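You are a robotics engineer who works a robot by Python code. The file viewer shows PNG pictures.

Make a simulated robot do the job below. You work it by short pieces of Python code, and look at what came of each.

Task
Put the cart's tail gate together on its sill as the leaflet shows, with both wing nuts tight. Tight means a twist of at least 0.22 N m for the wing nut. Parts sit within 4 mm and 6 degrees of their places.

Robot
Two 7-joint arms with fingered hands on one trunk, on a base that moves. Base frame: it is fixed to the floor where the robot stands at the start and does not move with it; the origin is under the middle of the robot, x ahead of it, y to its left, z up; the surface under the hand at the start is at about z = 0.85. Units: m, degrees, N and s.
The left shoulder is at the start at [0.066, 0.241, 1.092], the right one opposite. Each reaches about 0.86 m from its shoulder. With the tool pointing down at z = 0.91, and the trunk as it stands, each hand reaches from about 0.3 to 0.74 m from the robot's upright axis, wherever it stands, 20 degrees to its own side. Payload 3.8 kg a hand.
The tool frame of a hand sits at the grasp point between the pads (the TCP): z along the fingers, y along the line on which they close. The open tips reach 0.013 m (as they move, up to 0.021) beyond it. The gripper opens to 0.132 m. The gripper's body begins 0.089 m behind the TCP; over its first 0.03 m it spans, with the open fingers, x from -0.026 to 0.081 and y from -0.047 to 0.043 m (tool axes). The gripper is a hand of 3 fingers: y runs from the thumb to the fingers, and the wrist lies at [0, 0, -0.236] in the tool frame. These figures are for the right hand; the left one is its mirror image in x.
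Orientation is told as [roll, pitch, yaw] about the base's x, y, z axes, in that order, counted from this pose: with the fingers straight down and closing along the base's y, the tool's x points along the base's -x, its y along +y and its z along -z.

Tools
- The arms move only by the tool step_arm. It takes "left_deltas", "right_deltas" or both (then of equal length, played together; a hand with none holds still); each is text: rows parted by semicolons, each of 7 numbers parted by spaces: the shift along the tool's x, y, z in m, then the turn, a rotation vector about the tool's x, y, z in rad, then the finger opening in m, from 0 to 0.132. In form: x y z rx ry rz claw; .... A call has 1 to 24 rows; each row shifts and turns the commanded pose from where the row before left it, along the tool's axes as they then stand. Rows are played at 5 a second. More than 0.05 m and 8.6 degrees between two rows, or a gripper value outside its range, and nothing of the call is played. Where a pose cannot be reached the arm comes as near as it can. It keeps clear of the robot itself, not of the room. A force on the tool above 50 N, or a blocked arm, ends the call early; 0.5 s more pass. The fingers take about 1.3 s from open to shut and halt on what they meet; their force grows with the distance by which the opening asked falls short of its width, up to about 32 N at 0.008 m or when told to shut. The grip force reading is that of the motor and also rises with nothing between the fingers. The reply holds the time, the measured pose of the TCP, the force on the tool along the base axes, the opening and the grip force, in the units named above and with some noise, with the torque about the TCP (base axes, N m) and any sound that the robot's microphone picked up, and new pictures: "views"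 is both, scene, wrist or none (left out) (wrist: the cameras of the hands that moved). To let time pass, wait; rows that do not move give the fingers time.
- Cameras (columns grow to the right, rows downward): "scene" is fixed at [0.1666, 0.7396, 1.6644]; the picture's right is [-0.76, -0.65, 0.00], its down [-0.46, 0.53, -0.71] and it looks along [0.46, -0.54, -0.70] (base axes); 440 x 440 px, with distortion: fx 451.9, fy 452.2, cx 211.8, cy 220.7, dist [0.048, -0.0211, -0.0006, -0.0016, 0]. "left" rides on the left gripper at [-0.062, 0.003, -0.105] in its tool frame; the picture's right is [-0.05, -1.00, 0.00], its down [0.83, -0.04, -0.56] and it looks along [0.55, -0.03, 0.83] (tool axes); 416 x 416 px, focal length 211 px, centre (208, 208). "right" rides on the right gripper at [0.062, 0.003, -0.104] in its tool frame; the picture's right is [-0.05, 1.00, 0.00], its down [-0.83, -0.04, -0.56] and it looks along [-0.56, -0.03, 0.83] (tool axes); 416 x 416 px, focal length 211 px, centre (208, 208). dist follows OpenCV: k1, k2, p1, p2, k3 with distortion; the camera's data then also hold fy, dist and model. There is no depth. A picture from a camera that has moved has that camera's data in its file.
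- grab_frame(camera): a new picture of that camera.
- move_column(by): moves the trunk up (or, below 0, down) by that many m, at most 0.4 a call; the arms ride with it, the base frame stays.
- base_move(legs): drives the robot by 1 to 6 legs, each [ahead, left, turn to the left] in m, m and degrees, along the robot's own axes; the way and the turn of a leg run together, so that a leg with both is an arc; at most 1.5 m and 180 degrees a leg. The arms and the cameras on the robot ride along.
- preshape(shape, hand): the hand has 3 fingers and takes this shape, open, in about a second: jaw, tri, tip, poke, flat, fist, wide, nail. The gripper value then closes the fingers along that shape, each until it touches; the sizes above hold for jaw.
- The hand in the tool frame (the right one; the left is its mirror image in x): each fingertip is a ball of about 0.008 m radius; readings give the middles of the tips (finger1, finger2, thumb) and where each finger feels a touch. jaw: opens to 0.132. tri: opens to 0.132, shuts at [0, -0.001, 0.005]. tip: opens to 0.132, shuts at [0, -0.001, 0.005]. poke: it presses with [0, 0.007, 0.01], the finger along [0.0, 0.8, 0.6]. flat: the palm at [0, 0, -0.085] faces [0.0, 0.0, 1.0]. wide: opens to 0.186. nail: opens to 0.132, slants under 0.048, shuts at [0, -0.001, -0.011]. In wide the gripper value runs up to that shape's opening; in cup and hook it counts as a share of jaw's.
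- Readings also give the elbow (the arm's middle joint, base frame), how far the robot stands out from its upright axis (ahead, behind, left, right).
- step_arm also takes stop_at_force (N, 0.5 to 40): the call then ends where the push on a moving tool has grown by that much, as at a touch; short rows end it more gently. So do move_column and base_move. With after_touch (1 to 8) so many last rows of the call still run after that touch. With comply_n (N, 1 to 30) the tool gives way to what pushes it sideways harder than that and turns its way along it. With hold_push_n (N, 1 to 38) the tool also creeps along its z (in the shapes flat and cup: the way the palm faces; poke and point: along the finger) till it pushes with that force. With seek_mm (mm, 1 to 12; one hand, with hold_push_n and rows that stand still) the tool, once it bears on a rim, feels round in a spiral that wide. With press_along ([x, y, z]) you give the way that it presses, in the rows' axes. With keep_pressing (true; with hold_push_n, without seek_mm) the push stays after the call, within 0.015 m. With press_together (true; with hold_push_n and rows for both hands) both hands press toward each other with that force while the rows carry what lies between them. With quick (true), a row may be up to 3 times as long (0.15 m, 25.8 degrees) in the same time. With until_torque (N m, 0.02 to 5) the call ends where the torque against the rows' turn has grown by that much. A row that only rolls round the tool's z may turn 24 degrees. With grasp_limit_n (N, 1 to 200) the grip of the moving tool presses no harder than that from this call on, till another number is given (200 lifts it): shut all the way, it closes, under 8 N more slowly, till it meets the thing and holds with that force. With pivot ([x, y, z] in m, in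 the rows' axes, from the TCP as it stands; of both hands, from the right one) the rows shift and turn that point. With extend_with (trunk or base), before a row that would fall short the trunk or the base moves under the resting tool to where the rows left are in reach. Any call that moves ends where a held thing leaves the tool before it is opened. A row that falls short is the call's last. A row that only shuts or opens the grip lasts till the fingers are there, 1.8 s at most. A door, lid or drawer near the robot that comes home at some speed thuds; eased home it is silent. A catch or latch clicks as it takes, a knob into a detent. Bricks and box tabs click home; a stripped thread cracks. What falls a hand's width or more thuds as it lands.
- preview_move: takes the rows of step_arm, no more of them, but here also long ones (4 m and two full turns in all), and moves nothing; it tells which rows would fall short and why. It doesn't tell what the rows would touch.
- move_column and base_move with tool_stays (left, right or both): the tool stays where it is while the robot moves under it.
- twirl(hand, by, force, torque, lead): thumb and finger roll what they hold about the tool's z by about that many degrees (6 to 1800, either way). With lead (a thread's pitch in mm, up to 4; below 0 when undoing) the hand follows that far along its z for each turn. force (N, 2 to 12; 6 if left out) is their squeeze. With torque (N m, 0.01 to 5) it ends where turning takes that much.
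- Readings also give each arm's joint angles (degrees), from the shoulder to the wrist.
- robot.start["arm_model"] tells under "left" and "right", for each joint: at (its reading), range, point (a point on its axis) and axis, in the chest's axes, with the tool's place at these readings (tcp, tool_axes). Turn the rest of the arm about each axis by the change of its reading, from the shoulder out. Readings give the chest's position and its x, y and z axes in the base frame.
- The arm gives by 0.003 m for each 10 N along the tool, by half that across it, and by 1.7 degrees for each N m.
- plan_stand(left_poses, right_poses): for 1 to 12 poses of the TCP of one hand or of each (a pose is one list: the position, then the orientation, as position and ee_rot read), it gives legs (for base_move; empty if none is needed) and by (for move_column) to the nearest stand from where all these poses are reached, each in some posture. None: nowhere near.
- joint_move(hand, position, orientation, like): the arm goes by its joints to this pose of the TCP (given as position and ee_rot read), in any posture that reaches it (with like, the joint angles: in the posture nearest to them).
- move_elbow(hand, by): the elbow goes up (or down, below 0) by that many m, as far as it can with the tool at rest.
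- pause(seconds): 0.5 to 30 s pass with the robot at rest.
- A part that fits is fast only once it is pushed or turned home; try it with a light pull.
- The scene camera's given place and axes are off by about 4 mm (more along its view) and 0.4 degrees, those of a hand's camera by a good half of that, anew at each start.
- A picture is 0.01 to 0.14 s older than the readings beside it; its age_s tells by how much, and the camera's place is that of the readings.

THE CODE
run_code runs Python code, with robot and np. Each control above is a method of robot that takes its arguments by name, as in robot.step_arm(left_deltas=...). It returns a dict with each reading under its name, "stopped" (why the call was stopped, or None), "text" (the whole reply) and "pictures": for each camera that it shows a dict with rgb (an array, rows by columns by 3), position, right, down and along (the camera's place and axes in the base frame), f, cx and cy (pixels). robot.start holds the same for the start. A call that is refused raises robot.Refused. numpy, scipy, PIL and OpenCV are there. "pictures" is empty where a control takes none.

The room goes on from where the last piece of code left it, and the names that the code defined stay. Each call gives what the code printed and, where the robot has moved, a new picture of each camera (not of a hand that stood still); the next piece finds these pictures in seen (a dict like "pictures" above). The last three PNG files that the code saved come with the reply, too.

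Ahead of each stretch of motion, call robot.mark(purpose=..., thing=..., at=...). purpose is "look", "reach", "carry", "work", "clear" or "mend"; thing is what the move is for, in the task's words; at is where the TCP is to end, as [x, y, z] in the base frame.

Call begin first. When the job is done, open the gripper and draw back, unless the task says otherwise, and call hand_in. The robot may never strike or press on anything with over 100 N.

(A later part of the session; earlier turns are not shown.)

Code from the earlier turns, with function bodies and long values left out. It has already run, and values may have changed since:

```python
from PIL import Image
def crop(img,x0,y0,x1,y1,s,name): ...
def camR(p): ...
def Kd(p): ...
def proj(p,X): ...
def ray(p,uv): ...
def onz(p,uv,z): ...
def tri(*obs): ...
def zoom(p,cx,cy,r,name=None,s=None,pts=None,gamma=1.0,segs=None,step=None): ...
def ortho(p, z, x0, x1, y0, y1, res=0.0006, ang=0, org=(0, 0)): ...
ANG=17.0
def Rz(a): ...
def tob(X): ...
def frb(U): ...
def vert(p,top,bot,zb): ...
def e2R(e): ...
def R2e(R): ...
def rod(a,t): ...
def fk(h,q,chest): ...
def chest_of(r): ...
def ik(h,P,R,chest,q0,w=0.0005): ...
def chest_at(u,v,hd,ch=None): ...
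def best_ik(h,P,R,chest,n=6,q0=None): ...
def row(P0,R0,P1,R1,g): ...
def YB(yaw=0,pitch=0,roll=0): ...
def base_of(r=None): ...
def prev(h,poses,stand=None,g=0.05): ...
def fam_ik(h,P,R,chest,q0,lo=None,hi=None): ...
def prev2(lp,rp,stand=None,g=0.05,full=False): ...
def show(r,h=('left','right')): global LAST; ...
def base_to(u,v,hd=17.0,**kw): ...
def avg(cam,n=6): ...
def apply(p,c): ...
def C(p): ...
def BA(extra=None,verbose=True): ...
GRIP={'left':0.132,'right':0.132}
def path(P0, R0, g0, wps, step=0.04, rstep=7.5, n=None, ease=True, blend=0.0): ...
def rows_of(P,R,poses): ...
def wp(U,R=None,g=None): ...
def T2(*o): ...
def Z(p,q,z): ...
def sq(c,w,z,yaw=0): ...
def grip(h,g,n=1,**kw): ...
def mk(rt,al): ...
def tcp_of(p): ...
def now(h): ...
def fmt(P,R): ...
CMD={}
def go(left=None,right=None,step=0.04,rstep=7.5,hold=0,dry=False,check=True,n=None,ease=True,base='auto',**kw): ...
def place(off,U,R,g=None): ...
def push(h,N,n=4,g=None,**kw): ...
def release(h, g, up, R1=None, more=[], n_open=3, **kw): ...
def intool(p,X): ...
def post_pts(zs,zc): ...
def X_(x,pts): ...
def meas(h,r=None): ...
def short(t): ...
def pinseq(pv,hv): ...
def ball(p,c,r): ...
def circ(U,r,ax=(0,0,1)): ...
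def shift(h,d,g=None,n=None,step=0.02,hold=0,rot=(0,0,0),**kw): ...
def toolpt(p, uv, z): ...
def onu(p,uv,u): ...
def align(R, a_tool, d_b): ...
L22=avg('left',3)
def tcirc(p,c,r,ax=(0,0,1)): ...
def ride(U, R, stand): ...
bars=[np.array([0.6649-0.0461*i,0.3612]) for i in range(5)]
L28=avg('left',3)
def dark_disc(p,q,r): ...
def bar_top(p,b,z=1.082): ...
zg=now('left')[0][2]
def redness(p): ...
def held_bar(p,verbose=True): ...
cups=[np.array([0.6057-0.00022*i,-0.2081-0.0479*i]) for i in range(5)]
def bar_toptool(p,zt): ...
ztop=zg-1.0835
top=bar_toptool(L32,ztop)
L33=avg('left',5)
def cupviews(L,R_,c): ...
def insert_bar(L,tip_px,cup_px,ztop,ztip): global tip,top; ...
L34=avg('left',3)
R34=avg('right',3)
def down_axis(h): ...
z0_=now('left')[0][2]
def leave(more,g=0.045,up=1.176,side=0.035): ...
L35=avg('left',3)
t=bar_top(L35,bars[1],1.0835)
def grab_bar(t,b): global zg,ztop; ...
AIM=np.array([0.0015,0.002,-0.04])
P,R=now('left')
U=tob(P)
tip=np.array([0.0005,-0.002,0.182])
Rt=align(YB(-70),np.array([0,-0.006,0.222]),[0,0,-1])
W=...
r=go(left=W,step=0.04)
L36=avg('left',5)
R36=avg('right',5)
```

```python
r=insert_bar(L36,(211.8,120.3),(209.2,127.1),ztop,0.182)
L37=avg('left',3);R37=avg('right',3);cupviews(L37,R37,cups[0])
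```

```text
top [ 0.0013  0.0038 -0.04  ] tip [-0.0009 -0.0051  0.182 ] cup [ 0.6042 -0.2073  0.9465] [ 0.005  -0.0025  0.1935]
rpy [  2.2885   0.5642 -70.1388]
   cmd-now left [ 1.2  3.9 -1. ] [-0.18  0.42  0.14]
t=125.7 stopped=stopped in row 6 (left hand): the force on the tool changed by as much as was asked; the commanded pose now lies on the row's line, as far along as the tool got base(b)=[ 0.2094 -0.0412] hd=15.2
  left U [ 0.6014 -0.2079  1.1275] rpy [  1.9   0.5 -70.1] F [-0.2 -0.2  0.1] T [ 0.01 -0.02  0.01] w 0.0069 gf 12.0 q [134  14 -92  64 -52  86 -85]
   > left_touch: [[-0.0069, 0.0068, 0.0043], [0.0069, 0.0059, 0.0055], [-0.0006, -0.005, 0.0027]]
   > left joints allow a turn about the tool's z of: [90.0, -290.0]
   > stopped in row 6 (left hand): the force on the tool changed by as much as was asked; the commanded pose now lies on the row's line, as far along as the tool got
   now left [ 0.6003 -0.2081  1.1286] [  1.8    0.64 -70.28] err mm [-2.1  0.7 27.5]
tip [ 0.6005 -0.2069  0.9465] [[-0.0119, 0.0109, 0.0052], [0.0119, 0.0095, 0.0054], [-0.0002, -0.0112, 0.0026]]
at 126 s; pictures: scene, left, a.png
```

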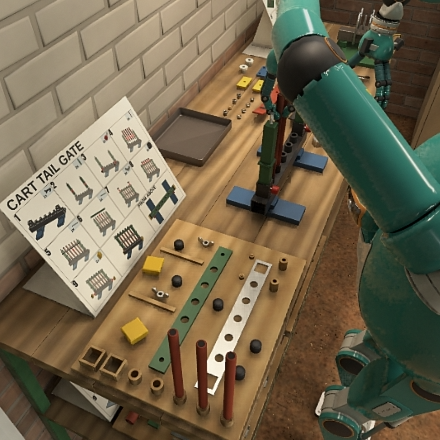

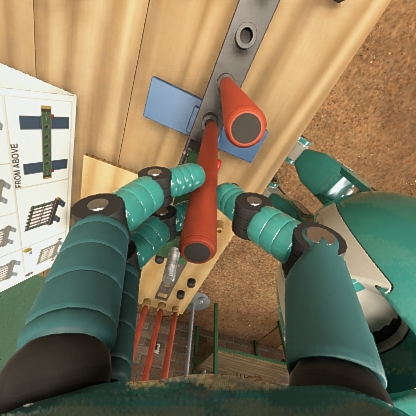

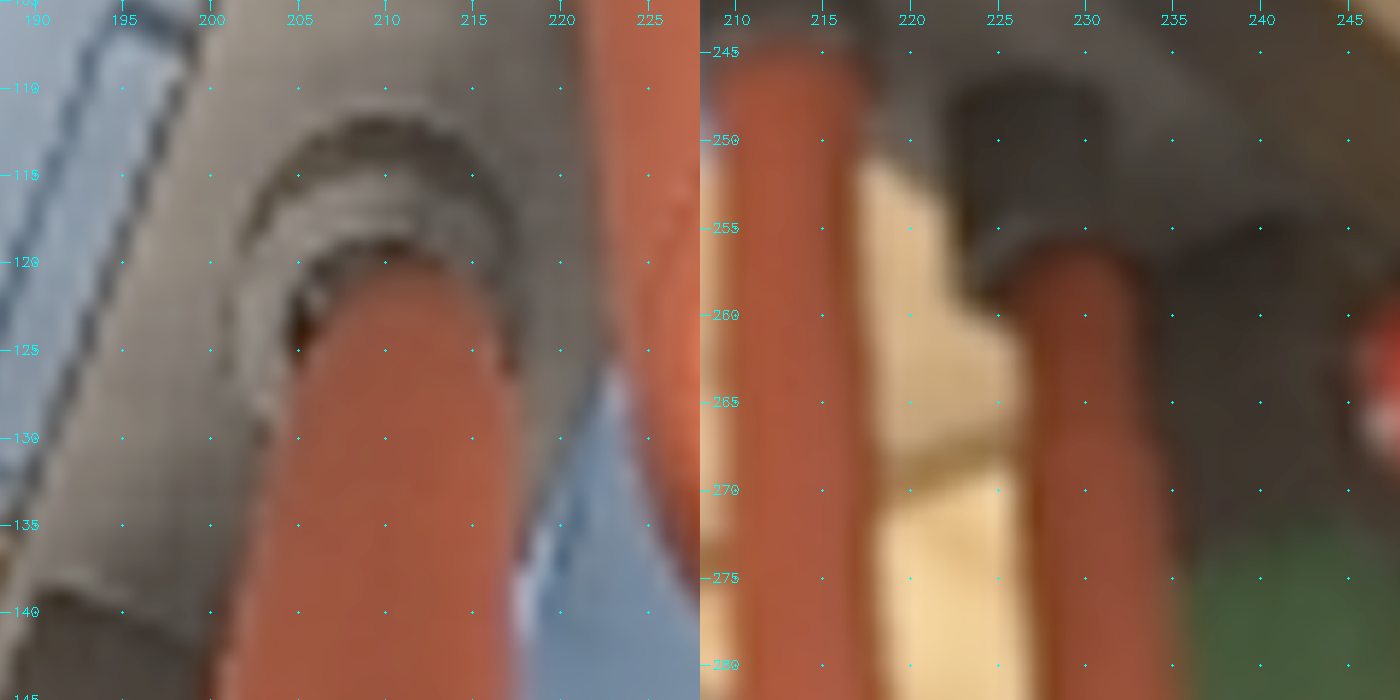

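```python
robot.mark(purpose="mend",thing="second bar",at=list(frb([*cups[0],1.105])))
a=toolpt(L37,(211.2,119.7),0.180)+[0.0056,0,0];b=toolpt(L37,(209.4,123.2),0.182);d=b-a;print(a,b,d)
dn=np.array(down_axis('left'))
rows=['%.5f %.5f %.5f 0 0 0 0'%tuple(np.array([d[0]*0.5,d[1]*0.5,0])-dn*0.002),'%.5f %.5f 0 0 0 0 0'%(d[0]*0.5,d[1]*0.5)]+['%.5f %.5f %.5f 0 0 0 0'%tuple(dn*0.004)]*7
r=robot.step_arm(left_deltas='; '.join(rows),stop_at_force=4);show(r,'left');CMD.clear()
P,R=now('left');print('tip',tob(P+R@tip))
L37=avg('left',3);R37=avg('right',3);cupviews(L37,R37,cups[0])
```

```text
[-0.0016 -0.0043  0.18  ] [-0.0025 -0.0023  0.182 ] [-0.0009  0.002   0.002 ]
t=127.1 stopped=stopped in row 5 (left hand): the force on the tool changed by as much as was asked; the commanded pose now lies on the row's line, as far along as the tool got base(b)=[ 0.2094 -0.0412] hd=15.2
  left U [ 0.6035 -0.2069  1.1292] rpy [  1.9   0.5 -70.2] F [-0.3 -0.5 -0.1] T [-0.02  0.01  0.01] w 0.0068 gf 12.3 q [134  14 -92  63 -52  86 -86]
   > left_touch: [[-0.0065, 0.0068, 0.0049], [0.0073, 0.006, 0.0046], [-0.0003, -0.0052, 0.0032]]
   > left joints allow a turn about the tool's z of: [90.0, -290.0]
   > stopped in row 5 (left hand): the force on the tool changed by as much as was asked; the commanded pose now lies on the row's line, as far along as the tool got
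tip [ 0.6047 -0.207   0.9464]
at 127 s; pictures: scene, a.png
```

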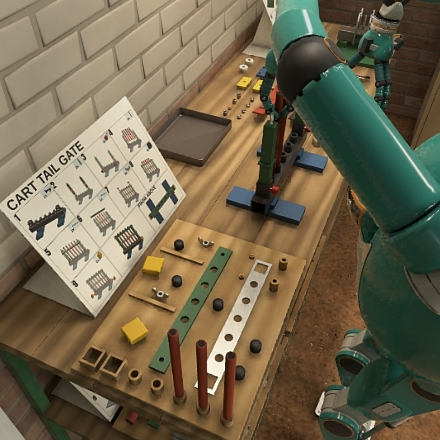

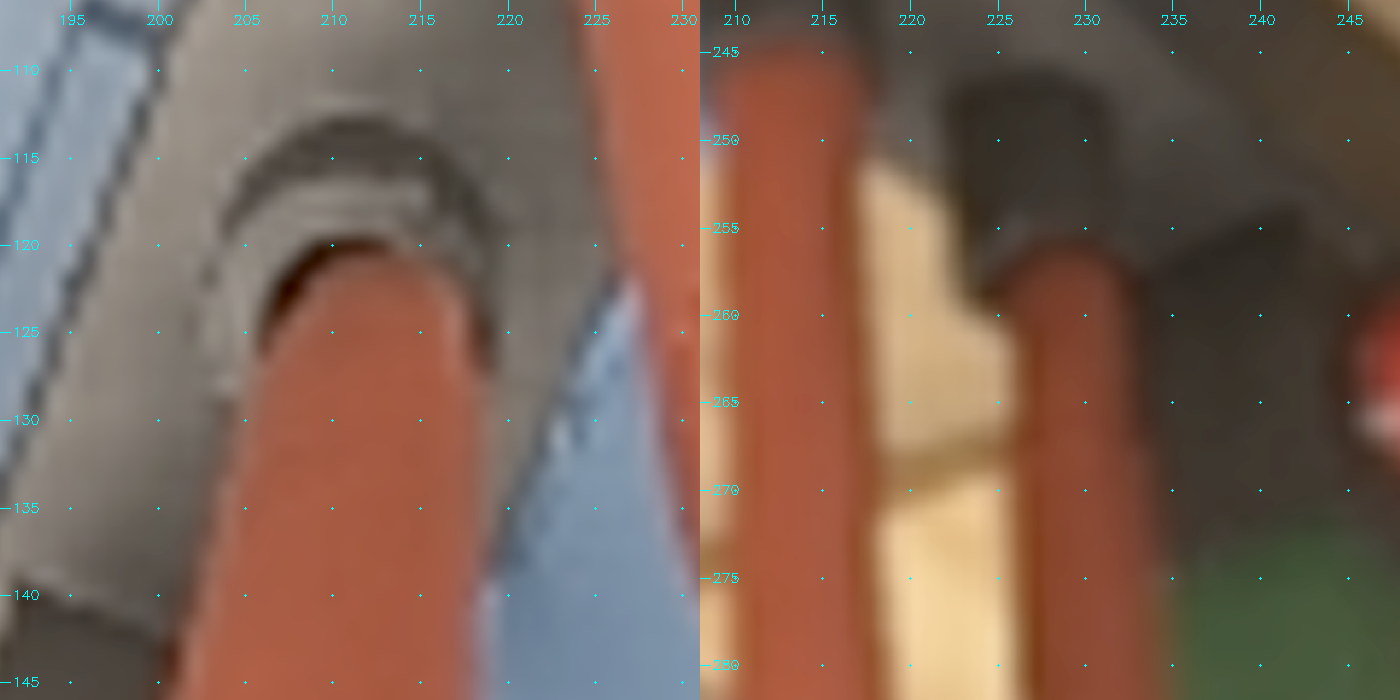

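```python
rows=['%.5f %.5f %.5f 0 0 0 0'%tuple(-dn*0.004),'-0.001 0.0023 0 0 0 0 0']
r=robot.step_arm(left_deltas='; '.join(rows));show(r,'left')
P,R=now('left');print('tip',tob(P+R@tip))
L37=avg('left',4);R37=avg('right',4);cupviews(L37,R37,cups[0])
```

```text
t=127.8 stopped=None base(b)=[ 0.2093 -0.0412] hd=15.2
  left U [ 0.6061 -0.2081  1.1323] rpy [  1.9   0.6 -70.2] F [ 0.5  0.9 -0.7] T [ 0.03  0.01 -0.03] w 0.0068 gf 12.1 q [134  14 -92  62 -52  87 -86]
   > left_touch: [[-0.0067, 0.0075, 0.0054], [0.007, 0.0055, 0.0055], [-0.0007, -0.0046, 0.0024]]
   > left joints allow a turn about the tool's z of: [90.0, -290.0]
tip [ 0.6058 -0.2065  0.9506]
at 128 s; pictures: scene, left, a.png
```

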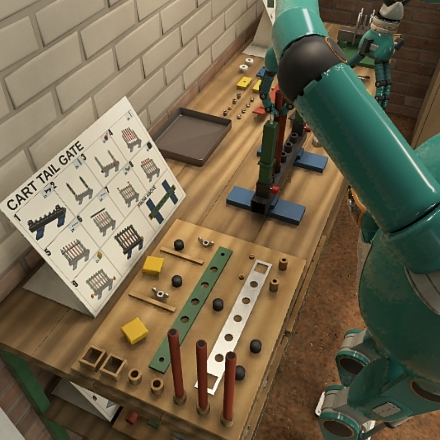

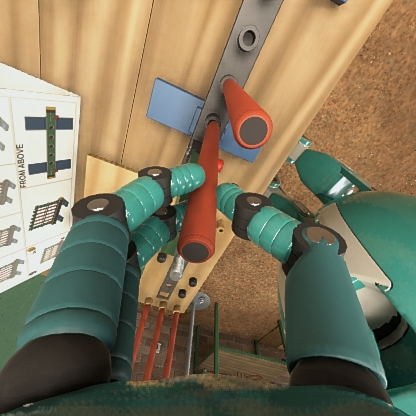

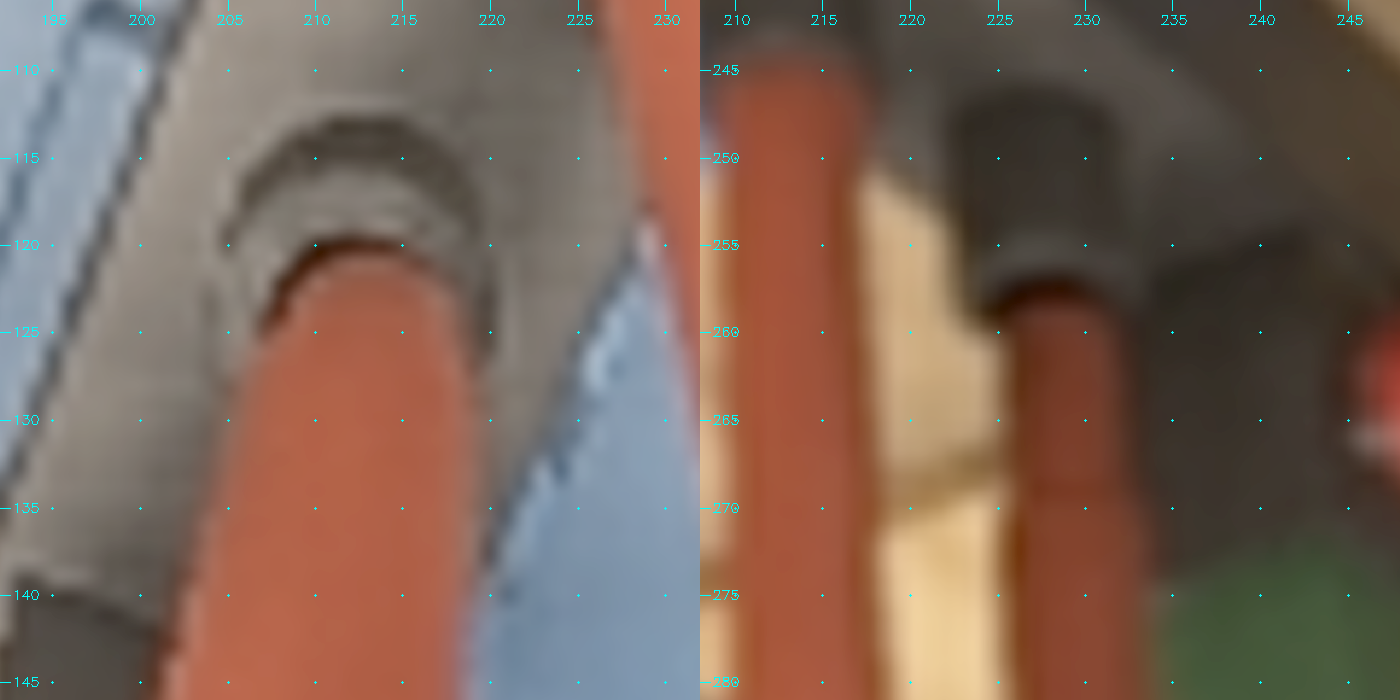

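```python
robot.mark(purpose="carry",thing="second bar",at=list(frb([*cups[0],1.105])))
rows=['%.5f %.5f %.5f 0 0 0 0'%tuple(np.array([0,0.0015,0])+dn*0.001)]+['%.5f %.5f %.5f 0 0 0 0'%tuple(dn*0.004)]*8
r=robot.step_arm(left_deltas='; '.join(rows),stop_at_force=4);show(r,'left');CMD.clear()
P,R=now('left');print('tip',tob(P+R@tip))
L37=avg('left',3);R37=avg('right',3);cupviews(L37,R37,cups[0])
```

```text
t=130.2 stopped=stopped in row 9 (left hand): the force on the tool changed by as much as was asked; the commanded pose now lies on the row's line, as far along as the tool got base(b)=[ 0.2094 -0.0412] hd=15.2
  left U [ 0.6078 -0.2079  1.1059] rpy [  1.9   0.5 -70.2] F [-0.   0.5 -1.2] T [-0.    0.02  0.04] w 0.0068 gf 11.8 q [132  14 -93  65 -54  84 -85]
   > left_touch: [[-0.0073, 0.0067, 0.0049], [0.0064, 0.0057, 0.0047], [-0.0014, -0.0048, 0.0025]]
   > left joints allow a turn about the tool's z of: [90.0, -290.0]
   > stopped in row 9 (left hand): the force on the tool changed by as much as was asked; the commanded pose now lies on the row's line, as far along as the tool got
tip [ 0.6074 -0.2075  0.9244]
at 130 s; pictures: scene, left, a.png
```

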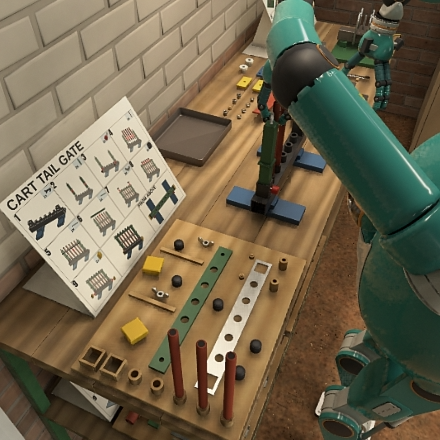

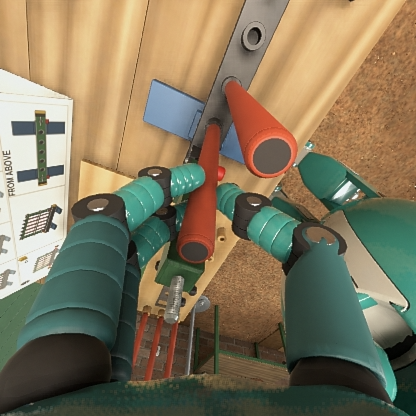

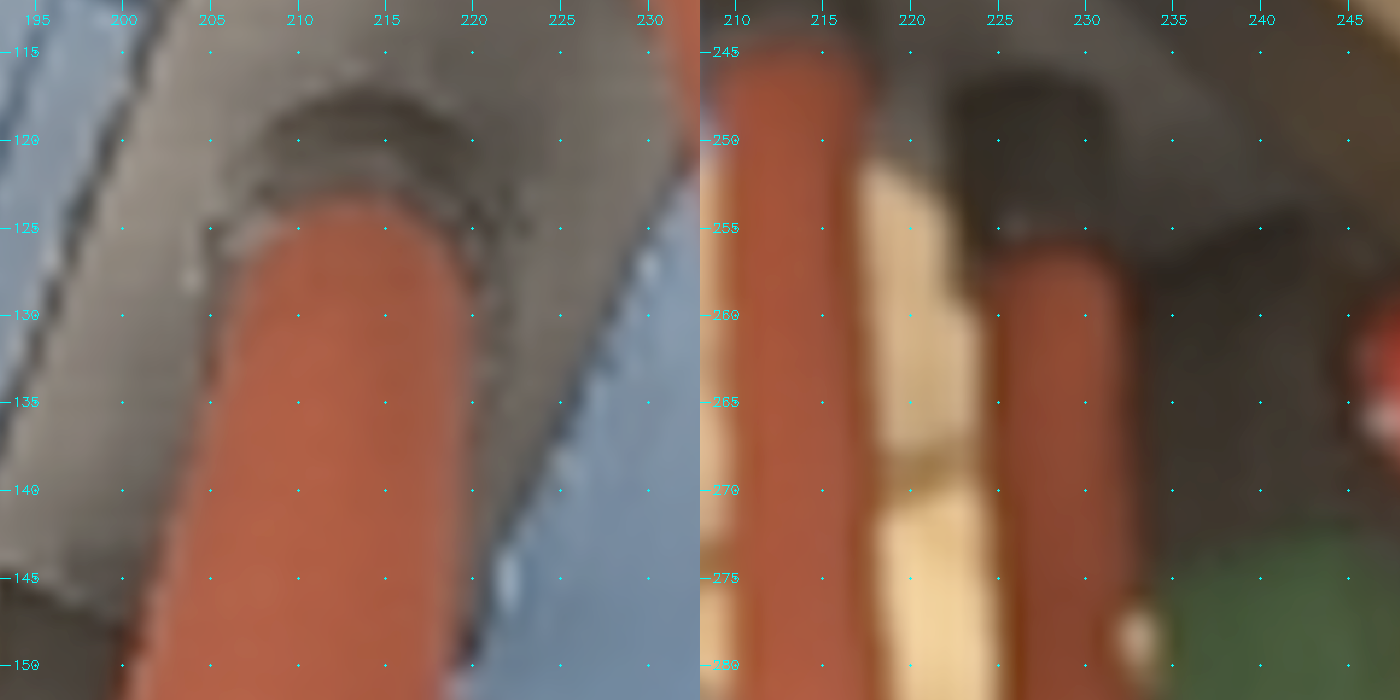

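```python
robot.mark(purpose="work",thing="second bar",at=list(now('left')[0]))
r=push('left',8,3,press_along=down_axis('left'))
robot.mark(purpose="reach",thing="third bar",at=list(frb([*bars[2],1.04])))
print(prev('left',[(frb(U),YB(y)) for U,y in [([0.605,-0.208,1.176],-70),([0.58,0.05,1.17],-25),([*bars[2],1.12],0),([*bars[2],1.04],0),([*bars[2],1.08],0),([0.6,0.3,1.11],-5),([0.67,-0.1,1.15],-45)]]))
r=leave([wp([0.58,0.05,1.17],YB(-25),0.04),wp([*bars[2],1.12],YB(0),0.034)],g=0.036,side=0.0)
L38=avg('left',3);t=bar_top(L38,bars[2],1.0835)
R38=avg('right',3);S38=avg('scene',3)
def vline(c,z0,z1): return frb([[c[0],c[1],z0],[c[0],c[1],z1]])
zoom(C(S38),285,125,75,'a.png',segs=[vline(c,0.946,1.146) for c in cups[:2]],gamma=0.7)
```

```text
t=131.1 stopped=None base(b)=[ 0.2093 -0.0412] hd=15.2
  left U [ 0.607  -0.2076  1.1046] rpy [  1.9   0.4 -70.2] F [-0.6  0.3  8.6] T [0.   0.01 0.01] w 0.0069 gf 11.8 q [132  14 -93  65 -54  84 -85]
   > left_mean force: [0.21, 0.01, 5.29]
   > left_touch: [[-0.0064, 0.007, 0.0052], [0.0073, 0.0059, 0.0051], [-0.002, -0.0048, 0.0032]]
   > right_mean force: [-0.08, 0.5, -0.15]
   > left joints allow a turn about the tool's z of: [90.0, -290.0]
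   now [ 0.6069 -0.2082  1.1053] [  1.86   0.38 -70.19]
every row is in reach
left fingertips at the last pose, as now bent (base frame): [[0.686, 0.105, 1.141], [0.664, 0.114, 1.141], [0.665, 0.091, 1.143]]
t=136.4 stopped=None base(b)=[ 0.2094 -0.0412] hd=15.2
  left U [0.5717 0.361  1.1205] rpy [ 0.4  0.  -0. ] F [-0.3  0.2  0.1] T [-0.01  0.   -0.02] w 0.034 gf 0.1 q [ 133  105 -110  111  -68   96  -59]
   > left joints allow a turn about the tool's z of: [110.0, -230.0]
   top px [205.7 169.2] d 12.3 [0.5744 0.3604 1.0835] [-0.0023  0.001   0.0366]
at 136 s; pictures: scene, left, a.png
```

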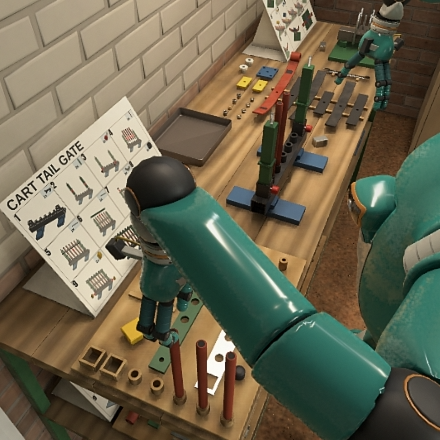

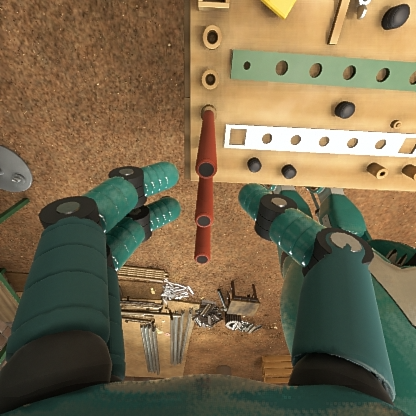

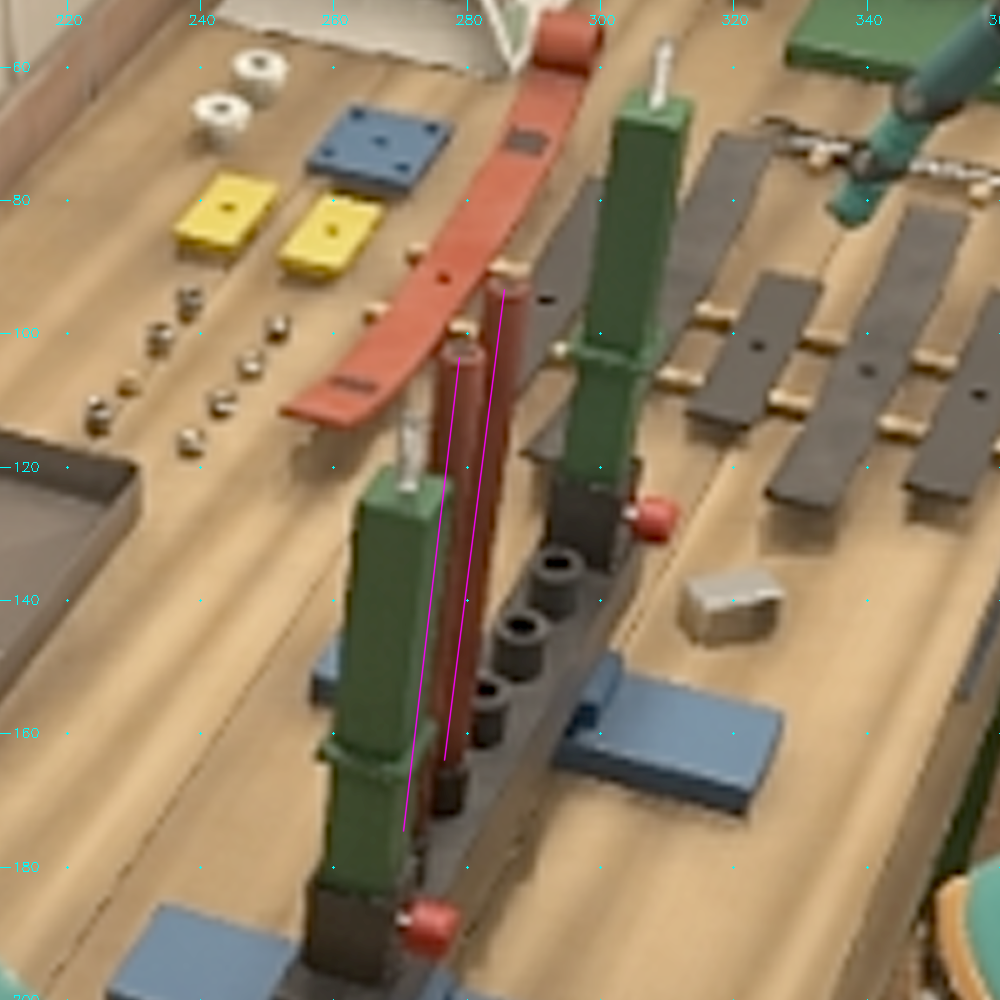

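```python
R38=avg('right',8);S38=avg('scene',10)
def headsegs(h,gap=0): return [circ(h-[0.015+gap,0,0],0.008,(1,0,0)),circ(h-[0.013+gap,0,0],0.010,(1,0,0)),circ(h-[gap,0,0],0.010,(1,0,0))]
hL=np.array([0.590,-0.1587,0.9452]);hR=np.array([0.5885,-0.4483,0.9455])
a=zoom(C(S38),273,188,12,s=28,gamma=0.7);b=zoom(C(S38),307,127,12,s=28,gamma=0.7)
Image.fromarray(np.hstack([a,b])).save('a.png')
a=zoom(C(R38),133,167,24,s=14,gamma=0.6);b=zoom(C(R38),248,266,12,s=28,gamma=0.6)
Image.fromarray(np.hstack([a,b])).save('b.png')
```

```text
at 136 s; pictures: a.png, b.png
```

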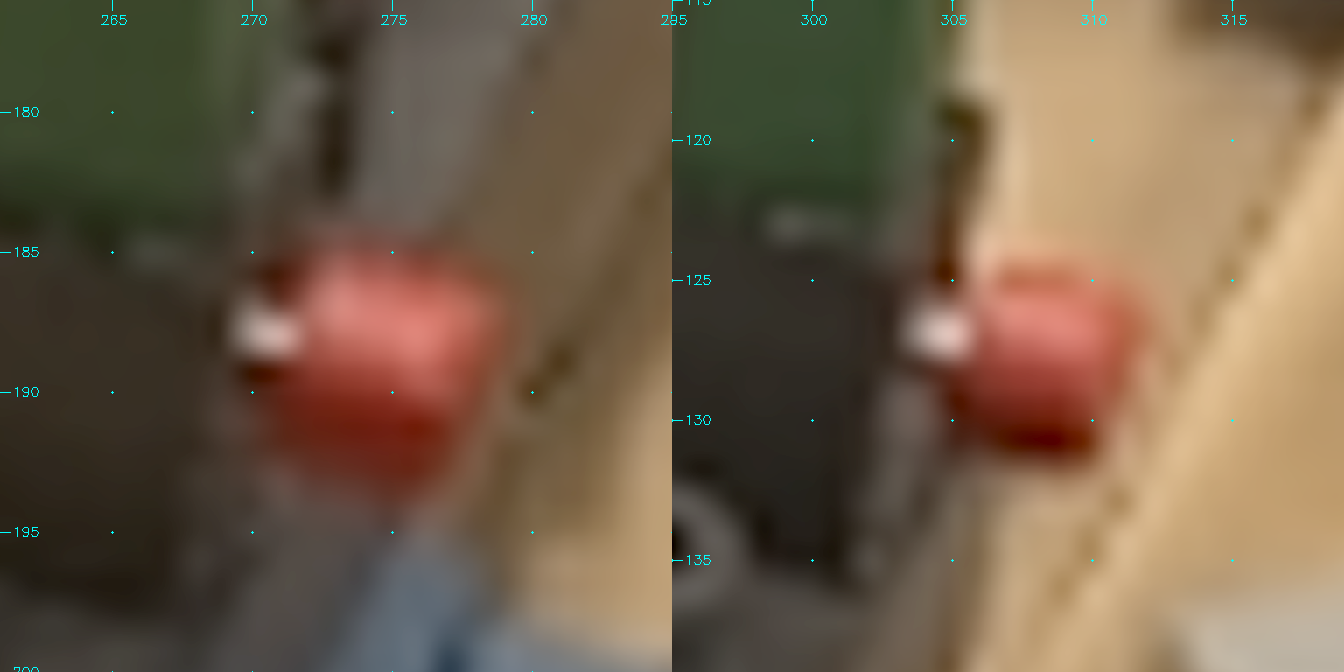

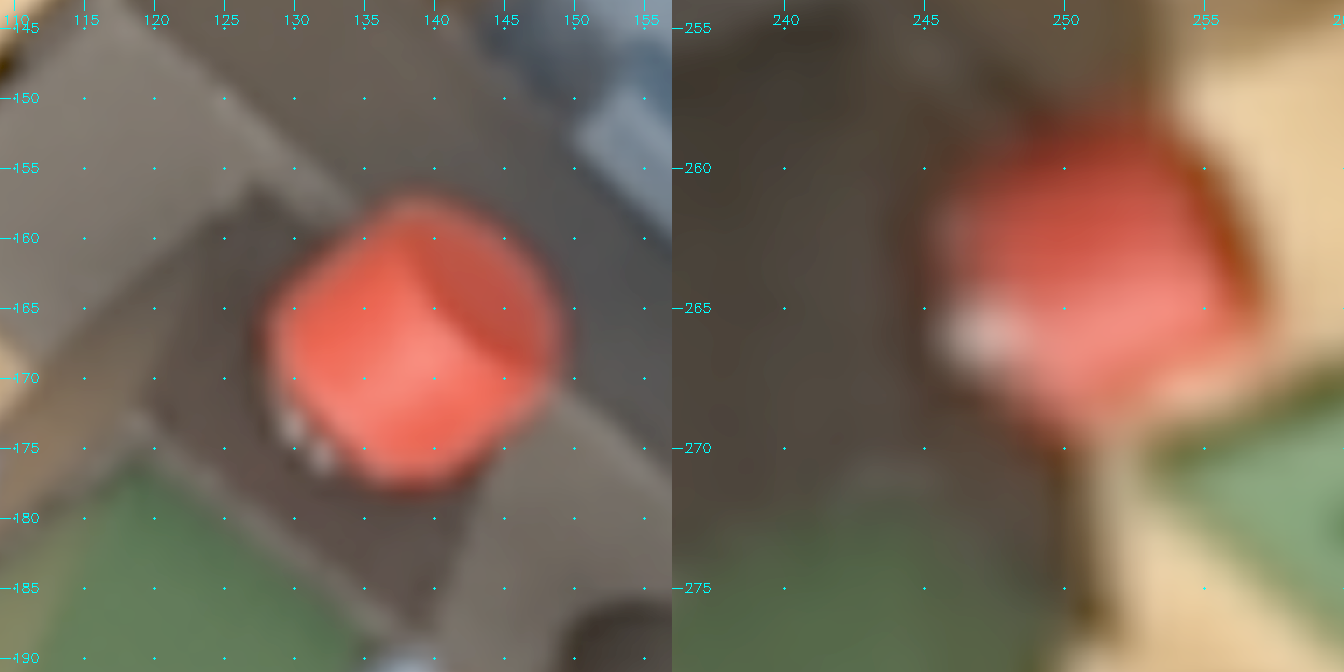

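```python
def socksegs(h):
    u,v,z=h;w=0.0158
    return [frb([[u,v+w,0.924],[u,v+w,0.9638],[u,v-w,0.9638],[u,v-w,0.924],[u,v+w,0.924]])]
a=zoom(C(L22),208,165,30,s=11,segs=headsegs(hL)+socksegs(hL),gamma=0.7);b=zoom(C(L28),208,160,30,s=11,segs=headsegs(hR)+socksegs(hR),gamma=0.7)
Image.fromarray(np.hstack([a,b])).save('a.png')
a=zoom(C(S38),273,188,12,s=28,gamma=0.7,segs=headsegs(hL)+socksegs(hL));b=zoom(C(S38),307,127,12,s=28,gamma=0.7,segs=headsegs(hR)+socksegs(hR))
Image.fromarray(np.hstack([a,b])).save('b.png')
a=zoom(C(R38),133,167,24,s=14,gamma=0.6,segs=headsegs(hR)+socksegs(hR));b=zoom(C(R38),248,266,12,s=28,gamma=0.6,segs=headsegs(hL)+socksegs(hL))
Image.fromarray(np.hstack([a,b])).save('c.png')
```

```text
at 136 s; pictures: a.png, b.png, c.png
```

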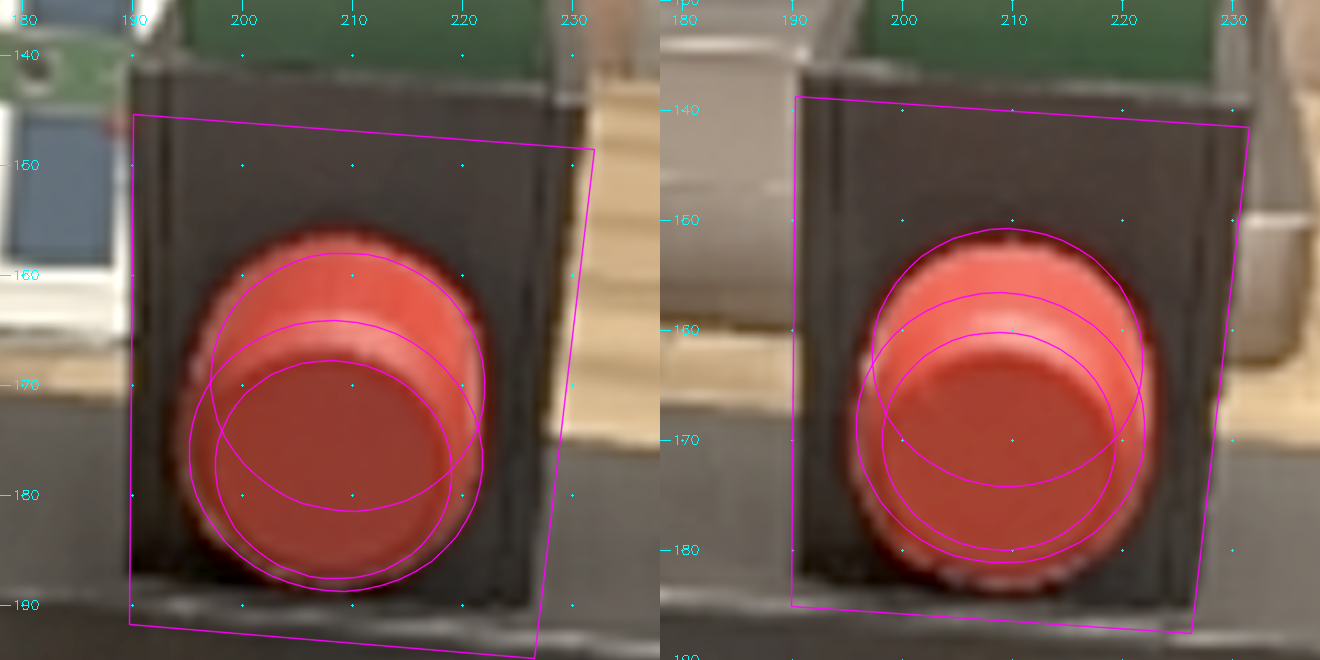

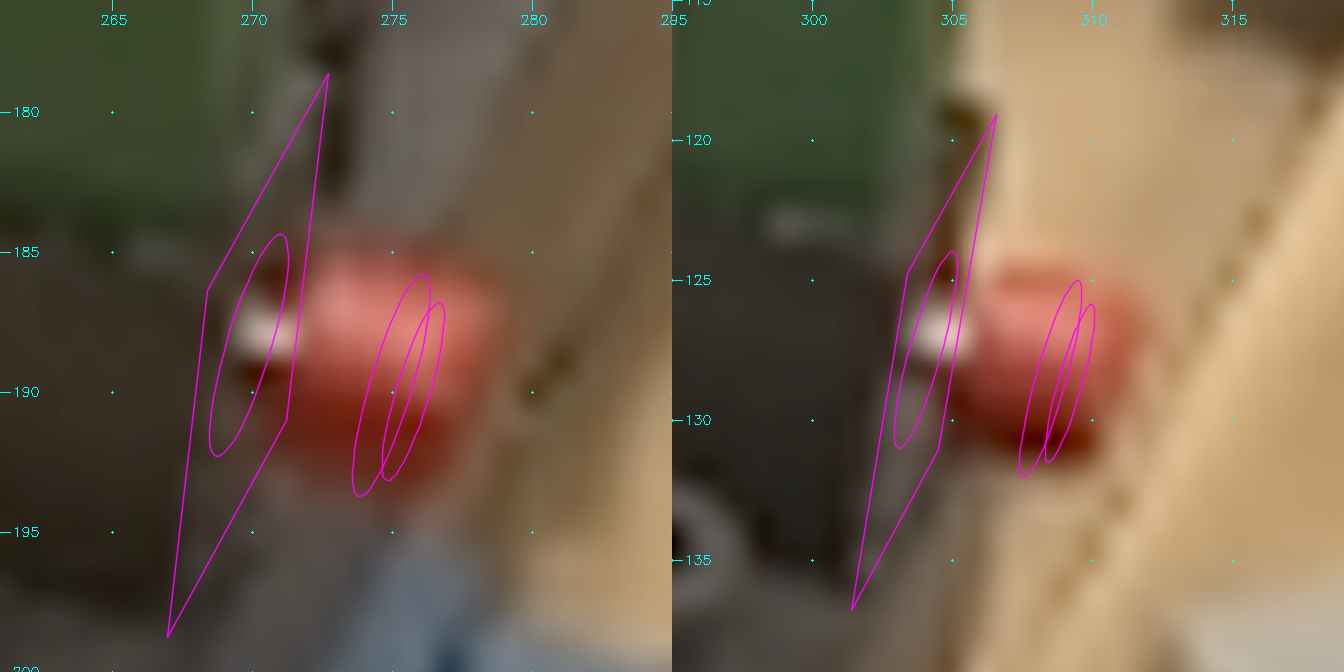

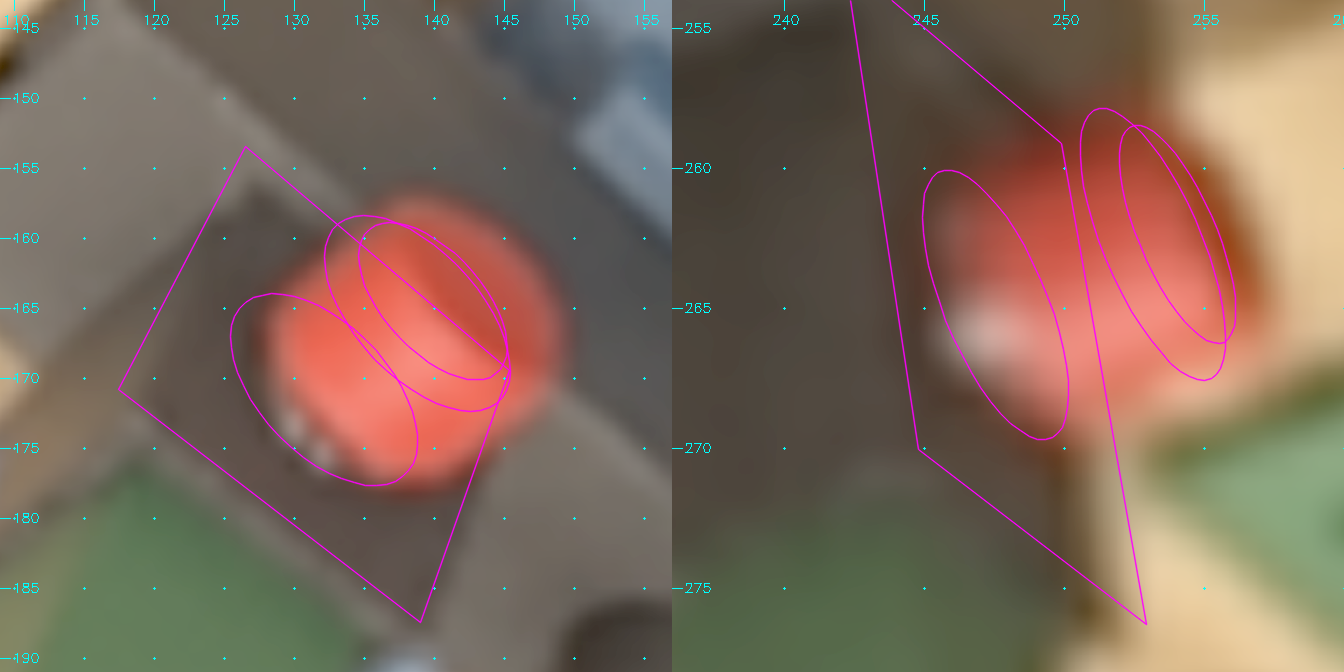

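```python
BALL=np.array([-0.012,0.008,0.005]);RP=YB(0,-38)
seq=[place(BALL,hR-[0.042,0,0],RP,0),place(BALL,hR-[0.018,0,0],RP,0),place(BALL,hR-[0.05,0,-0.005],RP,0),place(BALL,hL-[0.05,0,-0.005],RP,0),place(BALL,hL-[0.018,0,0],RP,0),place(BALL,hL-[0.05,0,-0.005],RP,0),wp([0.467,-0.453,1.081],YB(55,-10))]
print(prev2(None,[(a[0],a[1]) for a in seq],None,full=True))
RP=YB(0,-30)
seq=[place(BALL,hR-[0.042,0,0],RP,0),place(BALL,hR-[0.018,0,0],RP,0),place(BALL,hR-[0.05,0,-0.005],RP,0),place(BALL,hL-[0.05,0,-0.005],RP,0),place(BALL,hL-[0.018,0,0],RP,0),place(BALL,hL-[0.05,0,-0.005],RP,0),wp([0.467,-0.453,1.081],YB(55,-10))]
print(prev2(None,[(a[0],a[1]) for a in seq],None,full=True))
```

```text
right hand would fall short: row 3, 4, 5, 6, 7 (row 3: joint 4 at its end (1 is at the shoulder); short by 0.005 m and 0.0 degrees; another posture of the arm reaches the last pose; with extend_with the robot looks for a place from which the rows are in reach)
right fingertips at the last pose, as now bent (base frame): [[0.506, -0.285, 1.074], [0.514, -0.262, 1.079], [0.652, -0.32, 1.078]]
right hand would fall short: row 4, 5, 6, 7 (row 4: joint 4 at its end (1 is at the shoulder); short by 0.26 m and 0.0 degrees; another posture of the arm reaches the last pose; with extend_with the robot looks for a place from which the rows are in reach)
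right fingertips at the last pose, as now bent (base frame): [[0.506, -0.285, 1.074], [0.514, -0.262, 1.079], [0.652, -0.32, 1.078]]
at 136 s; pictures: scene
```

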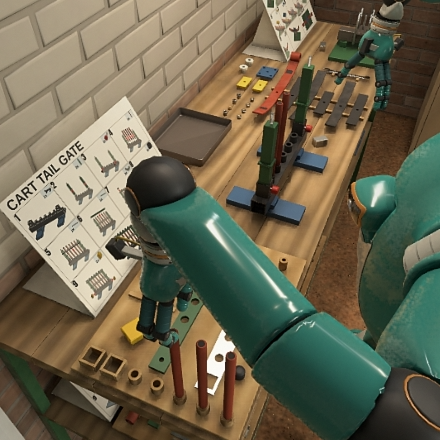

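```python
robot.mark(purpose="mend",thing="second pin (press home)",at=list(seq[1][0]))
r=go(right=[wp([0.50,-0.45,1.0],YB(15,-25),0.0),place(BALL,hR-[0.042,0,0],RP,0)],step=0.025,rstep=6,hold=2,grasp_limit_n=200)
print(r['right_fingertips'])
R39=avg('right',4);S39=avg('scene',4);P,R=tcp_of(R39)
zoom(C(R39),208,215,60,'a.png',gamma=0.7,segs=headsegs(hR,0.0055)+socksegs(hR)+[ball(C(R39),P+R@np.array(t),0.008) for t in r['right_fingertips']])
zoom(C(S39),312,122,22,'b.png',gamma=0.7)
```

```text
t=139.4 stopped=None base(b)=[ 0.2094 -0.0412] hd=15.2
  right U [ 0.535  -0.4554  0.945 ] rpy [  0.1 -30.2   0.2] F [0.  0.1 0.3] T [-0.03  0.03  0.03] w 0.0269 gf 0.0 q [ 47 122 -65 142  59 -34 -30]
   > left_mean force: [-0.26, 0.12, 0.08]
   > right_mean force: [0.28, -0.36, -0.3]
   > right joints allow a turn about the tool's z of: [200.0, -220.0]
   now right [ 0.5335 -0.4552  0.9453] [  0.14 -30.13  -0.05] err mm [-0.1  1.1  1.5]
[[0.0119, 0.0163, 0.0048], [-0.0121, 0.016, 0.0046], [0.0002, -0.0282, 0.004]]
at 140 s; pictures: scene, right, a.png, b.png
```

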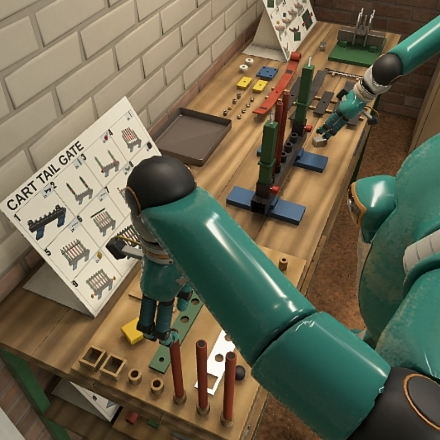

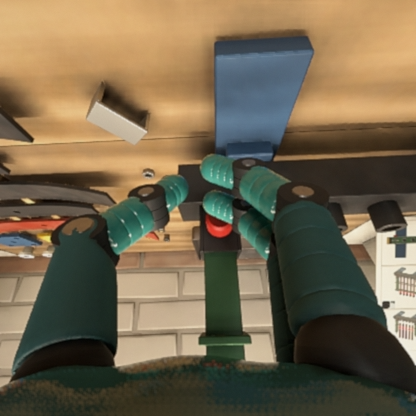

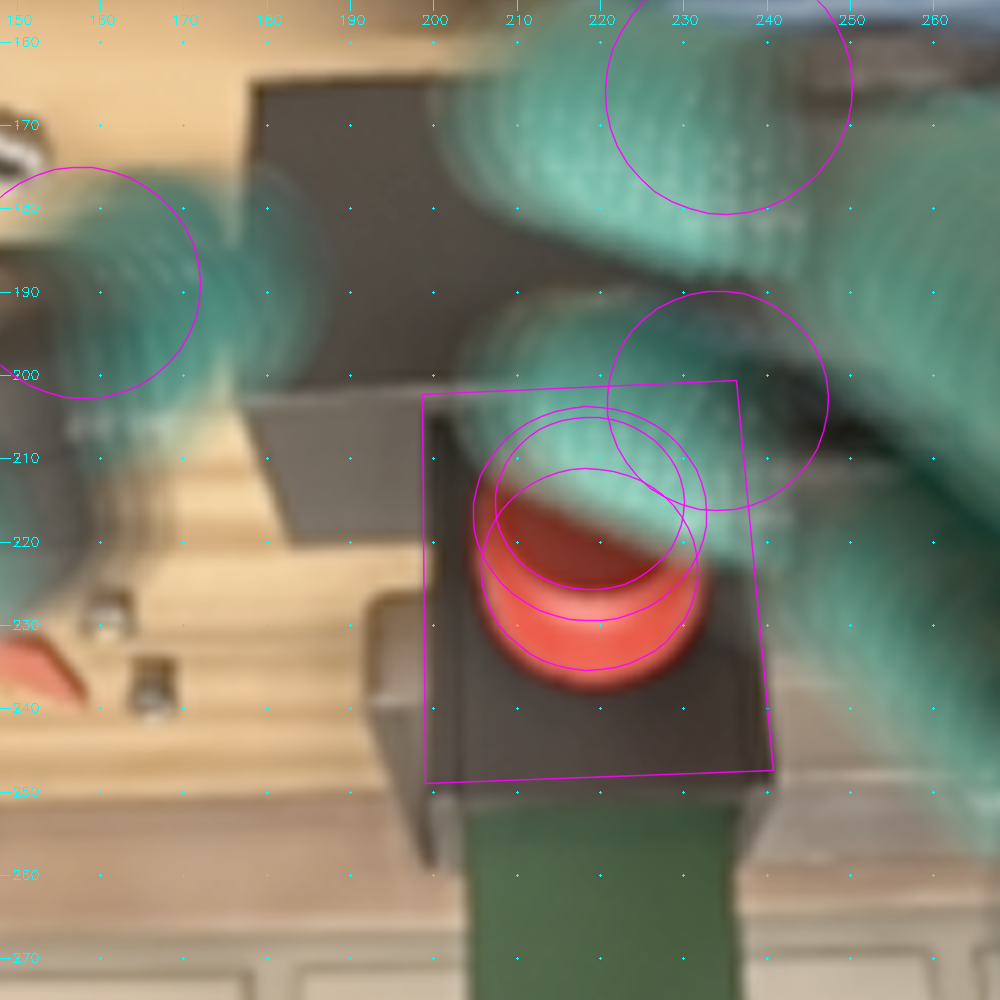

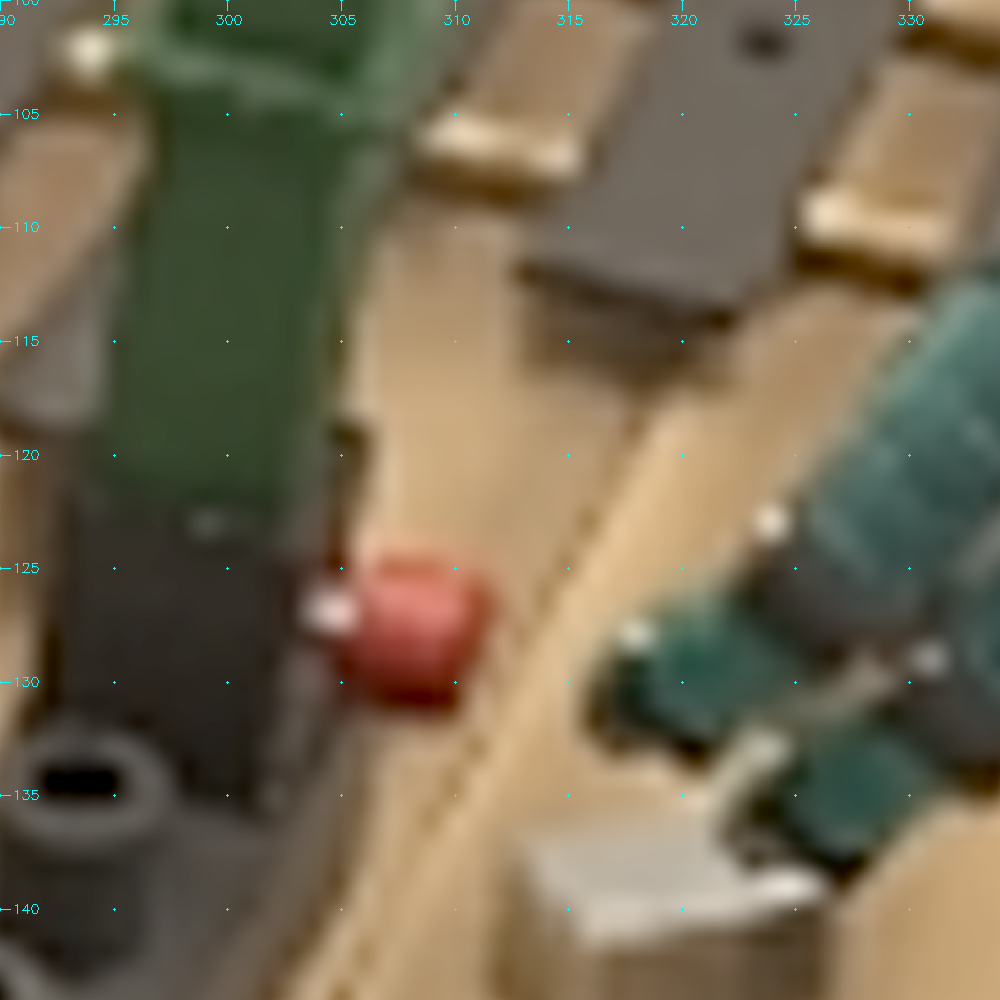

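```python
r=robot.pause(seconds=0.5);show(r,'right');print(r['right_fingertips'])
R39=avg('right',4);P,R=tcp_of(R39)
zoom(C(R39),208,215,60,'a.png',gamma=0.7,segs=headsegs(hR,0.0055)+socksegs(hR)+[ball(C(R39),P+R@np.array(t),0.008) for t in r['right_fingertips']])
```

```text
t=140.6 stopped=None base(b)=[ 0.2093 -0.0412] hd=15.2
  right U [ 0.5349 -0.4555  0.9452] rpy [  0.1 -30.3   0.2] F [ 0.6 -0.5 -0.4] T [ 0.03 -0.03  0.01] w 0.0001 gf 2.6 q [ 47 122 -65 142  59 -34 -30]
   > left_mean force: [-0.17, 0.27, 0.2]
   > right_mean force: [-0.09, 0.21, -0.01]
[[0.0134, 0.004, 0.0052], [-0.012, 0.0039, 0.0043], [-0.0002, -0.0105, 0.004]]
at 141 s; pictures: scene, right, a.png
```

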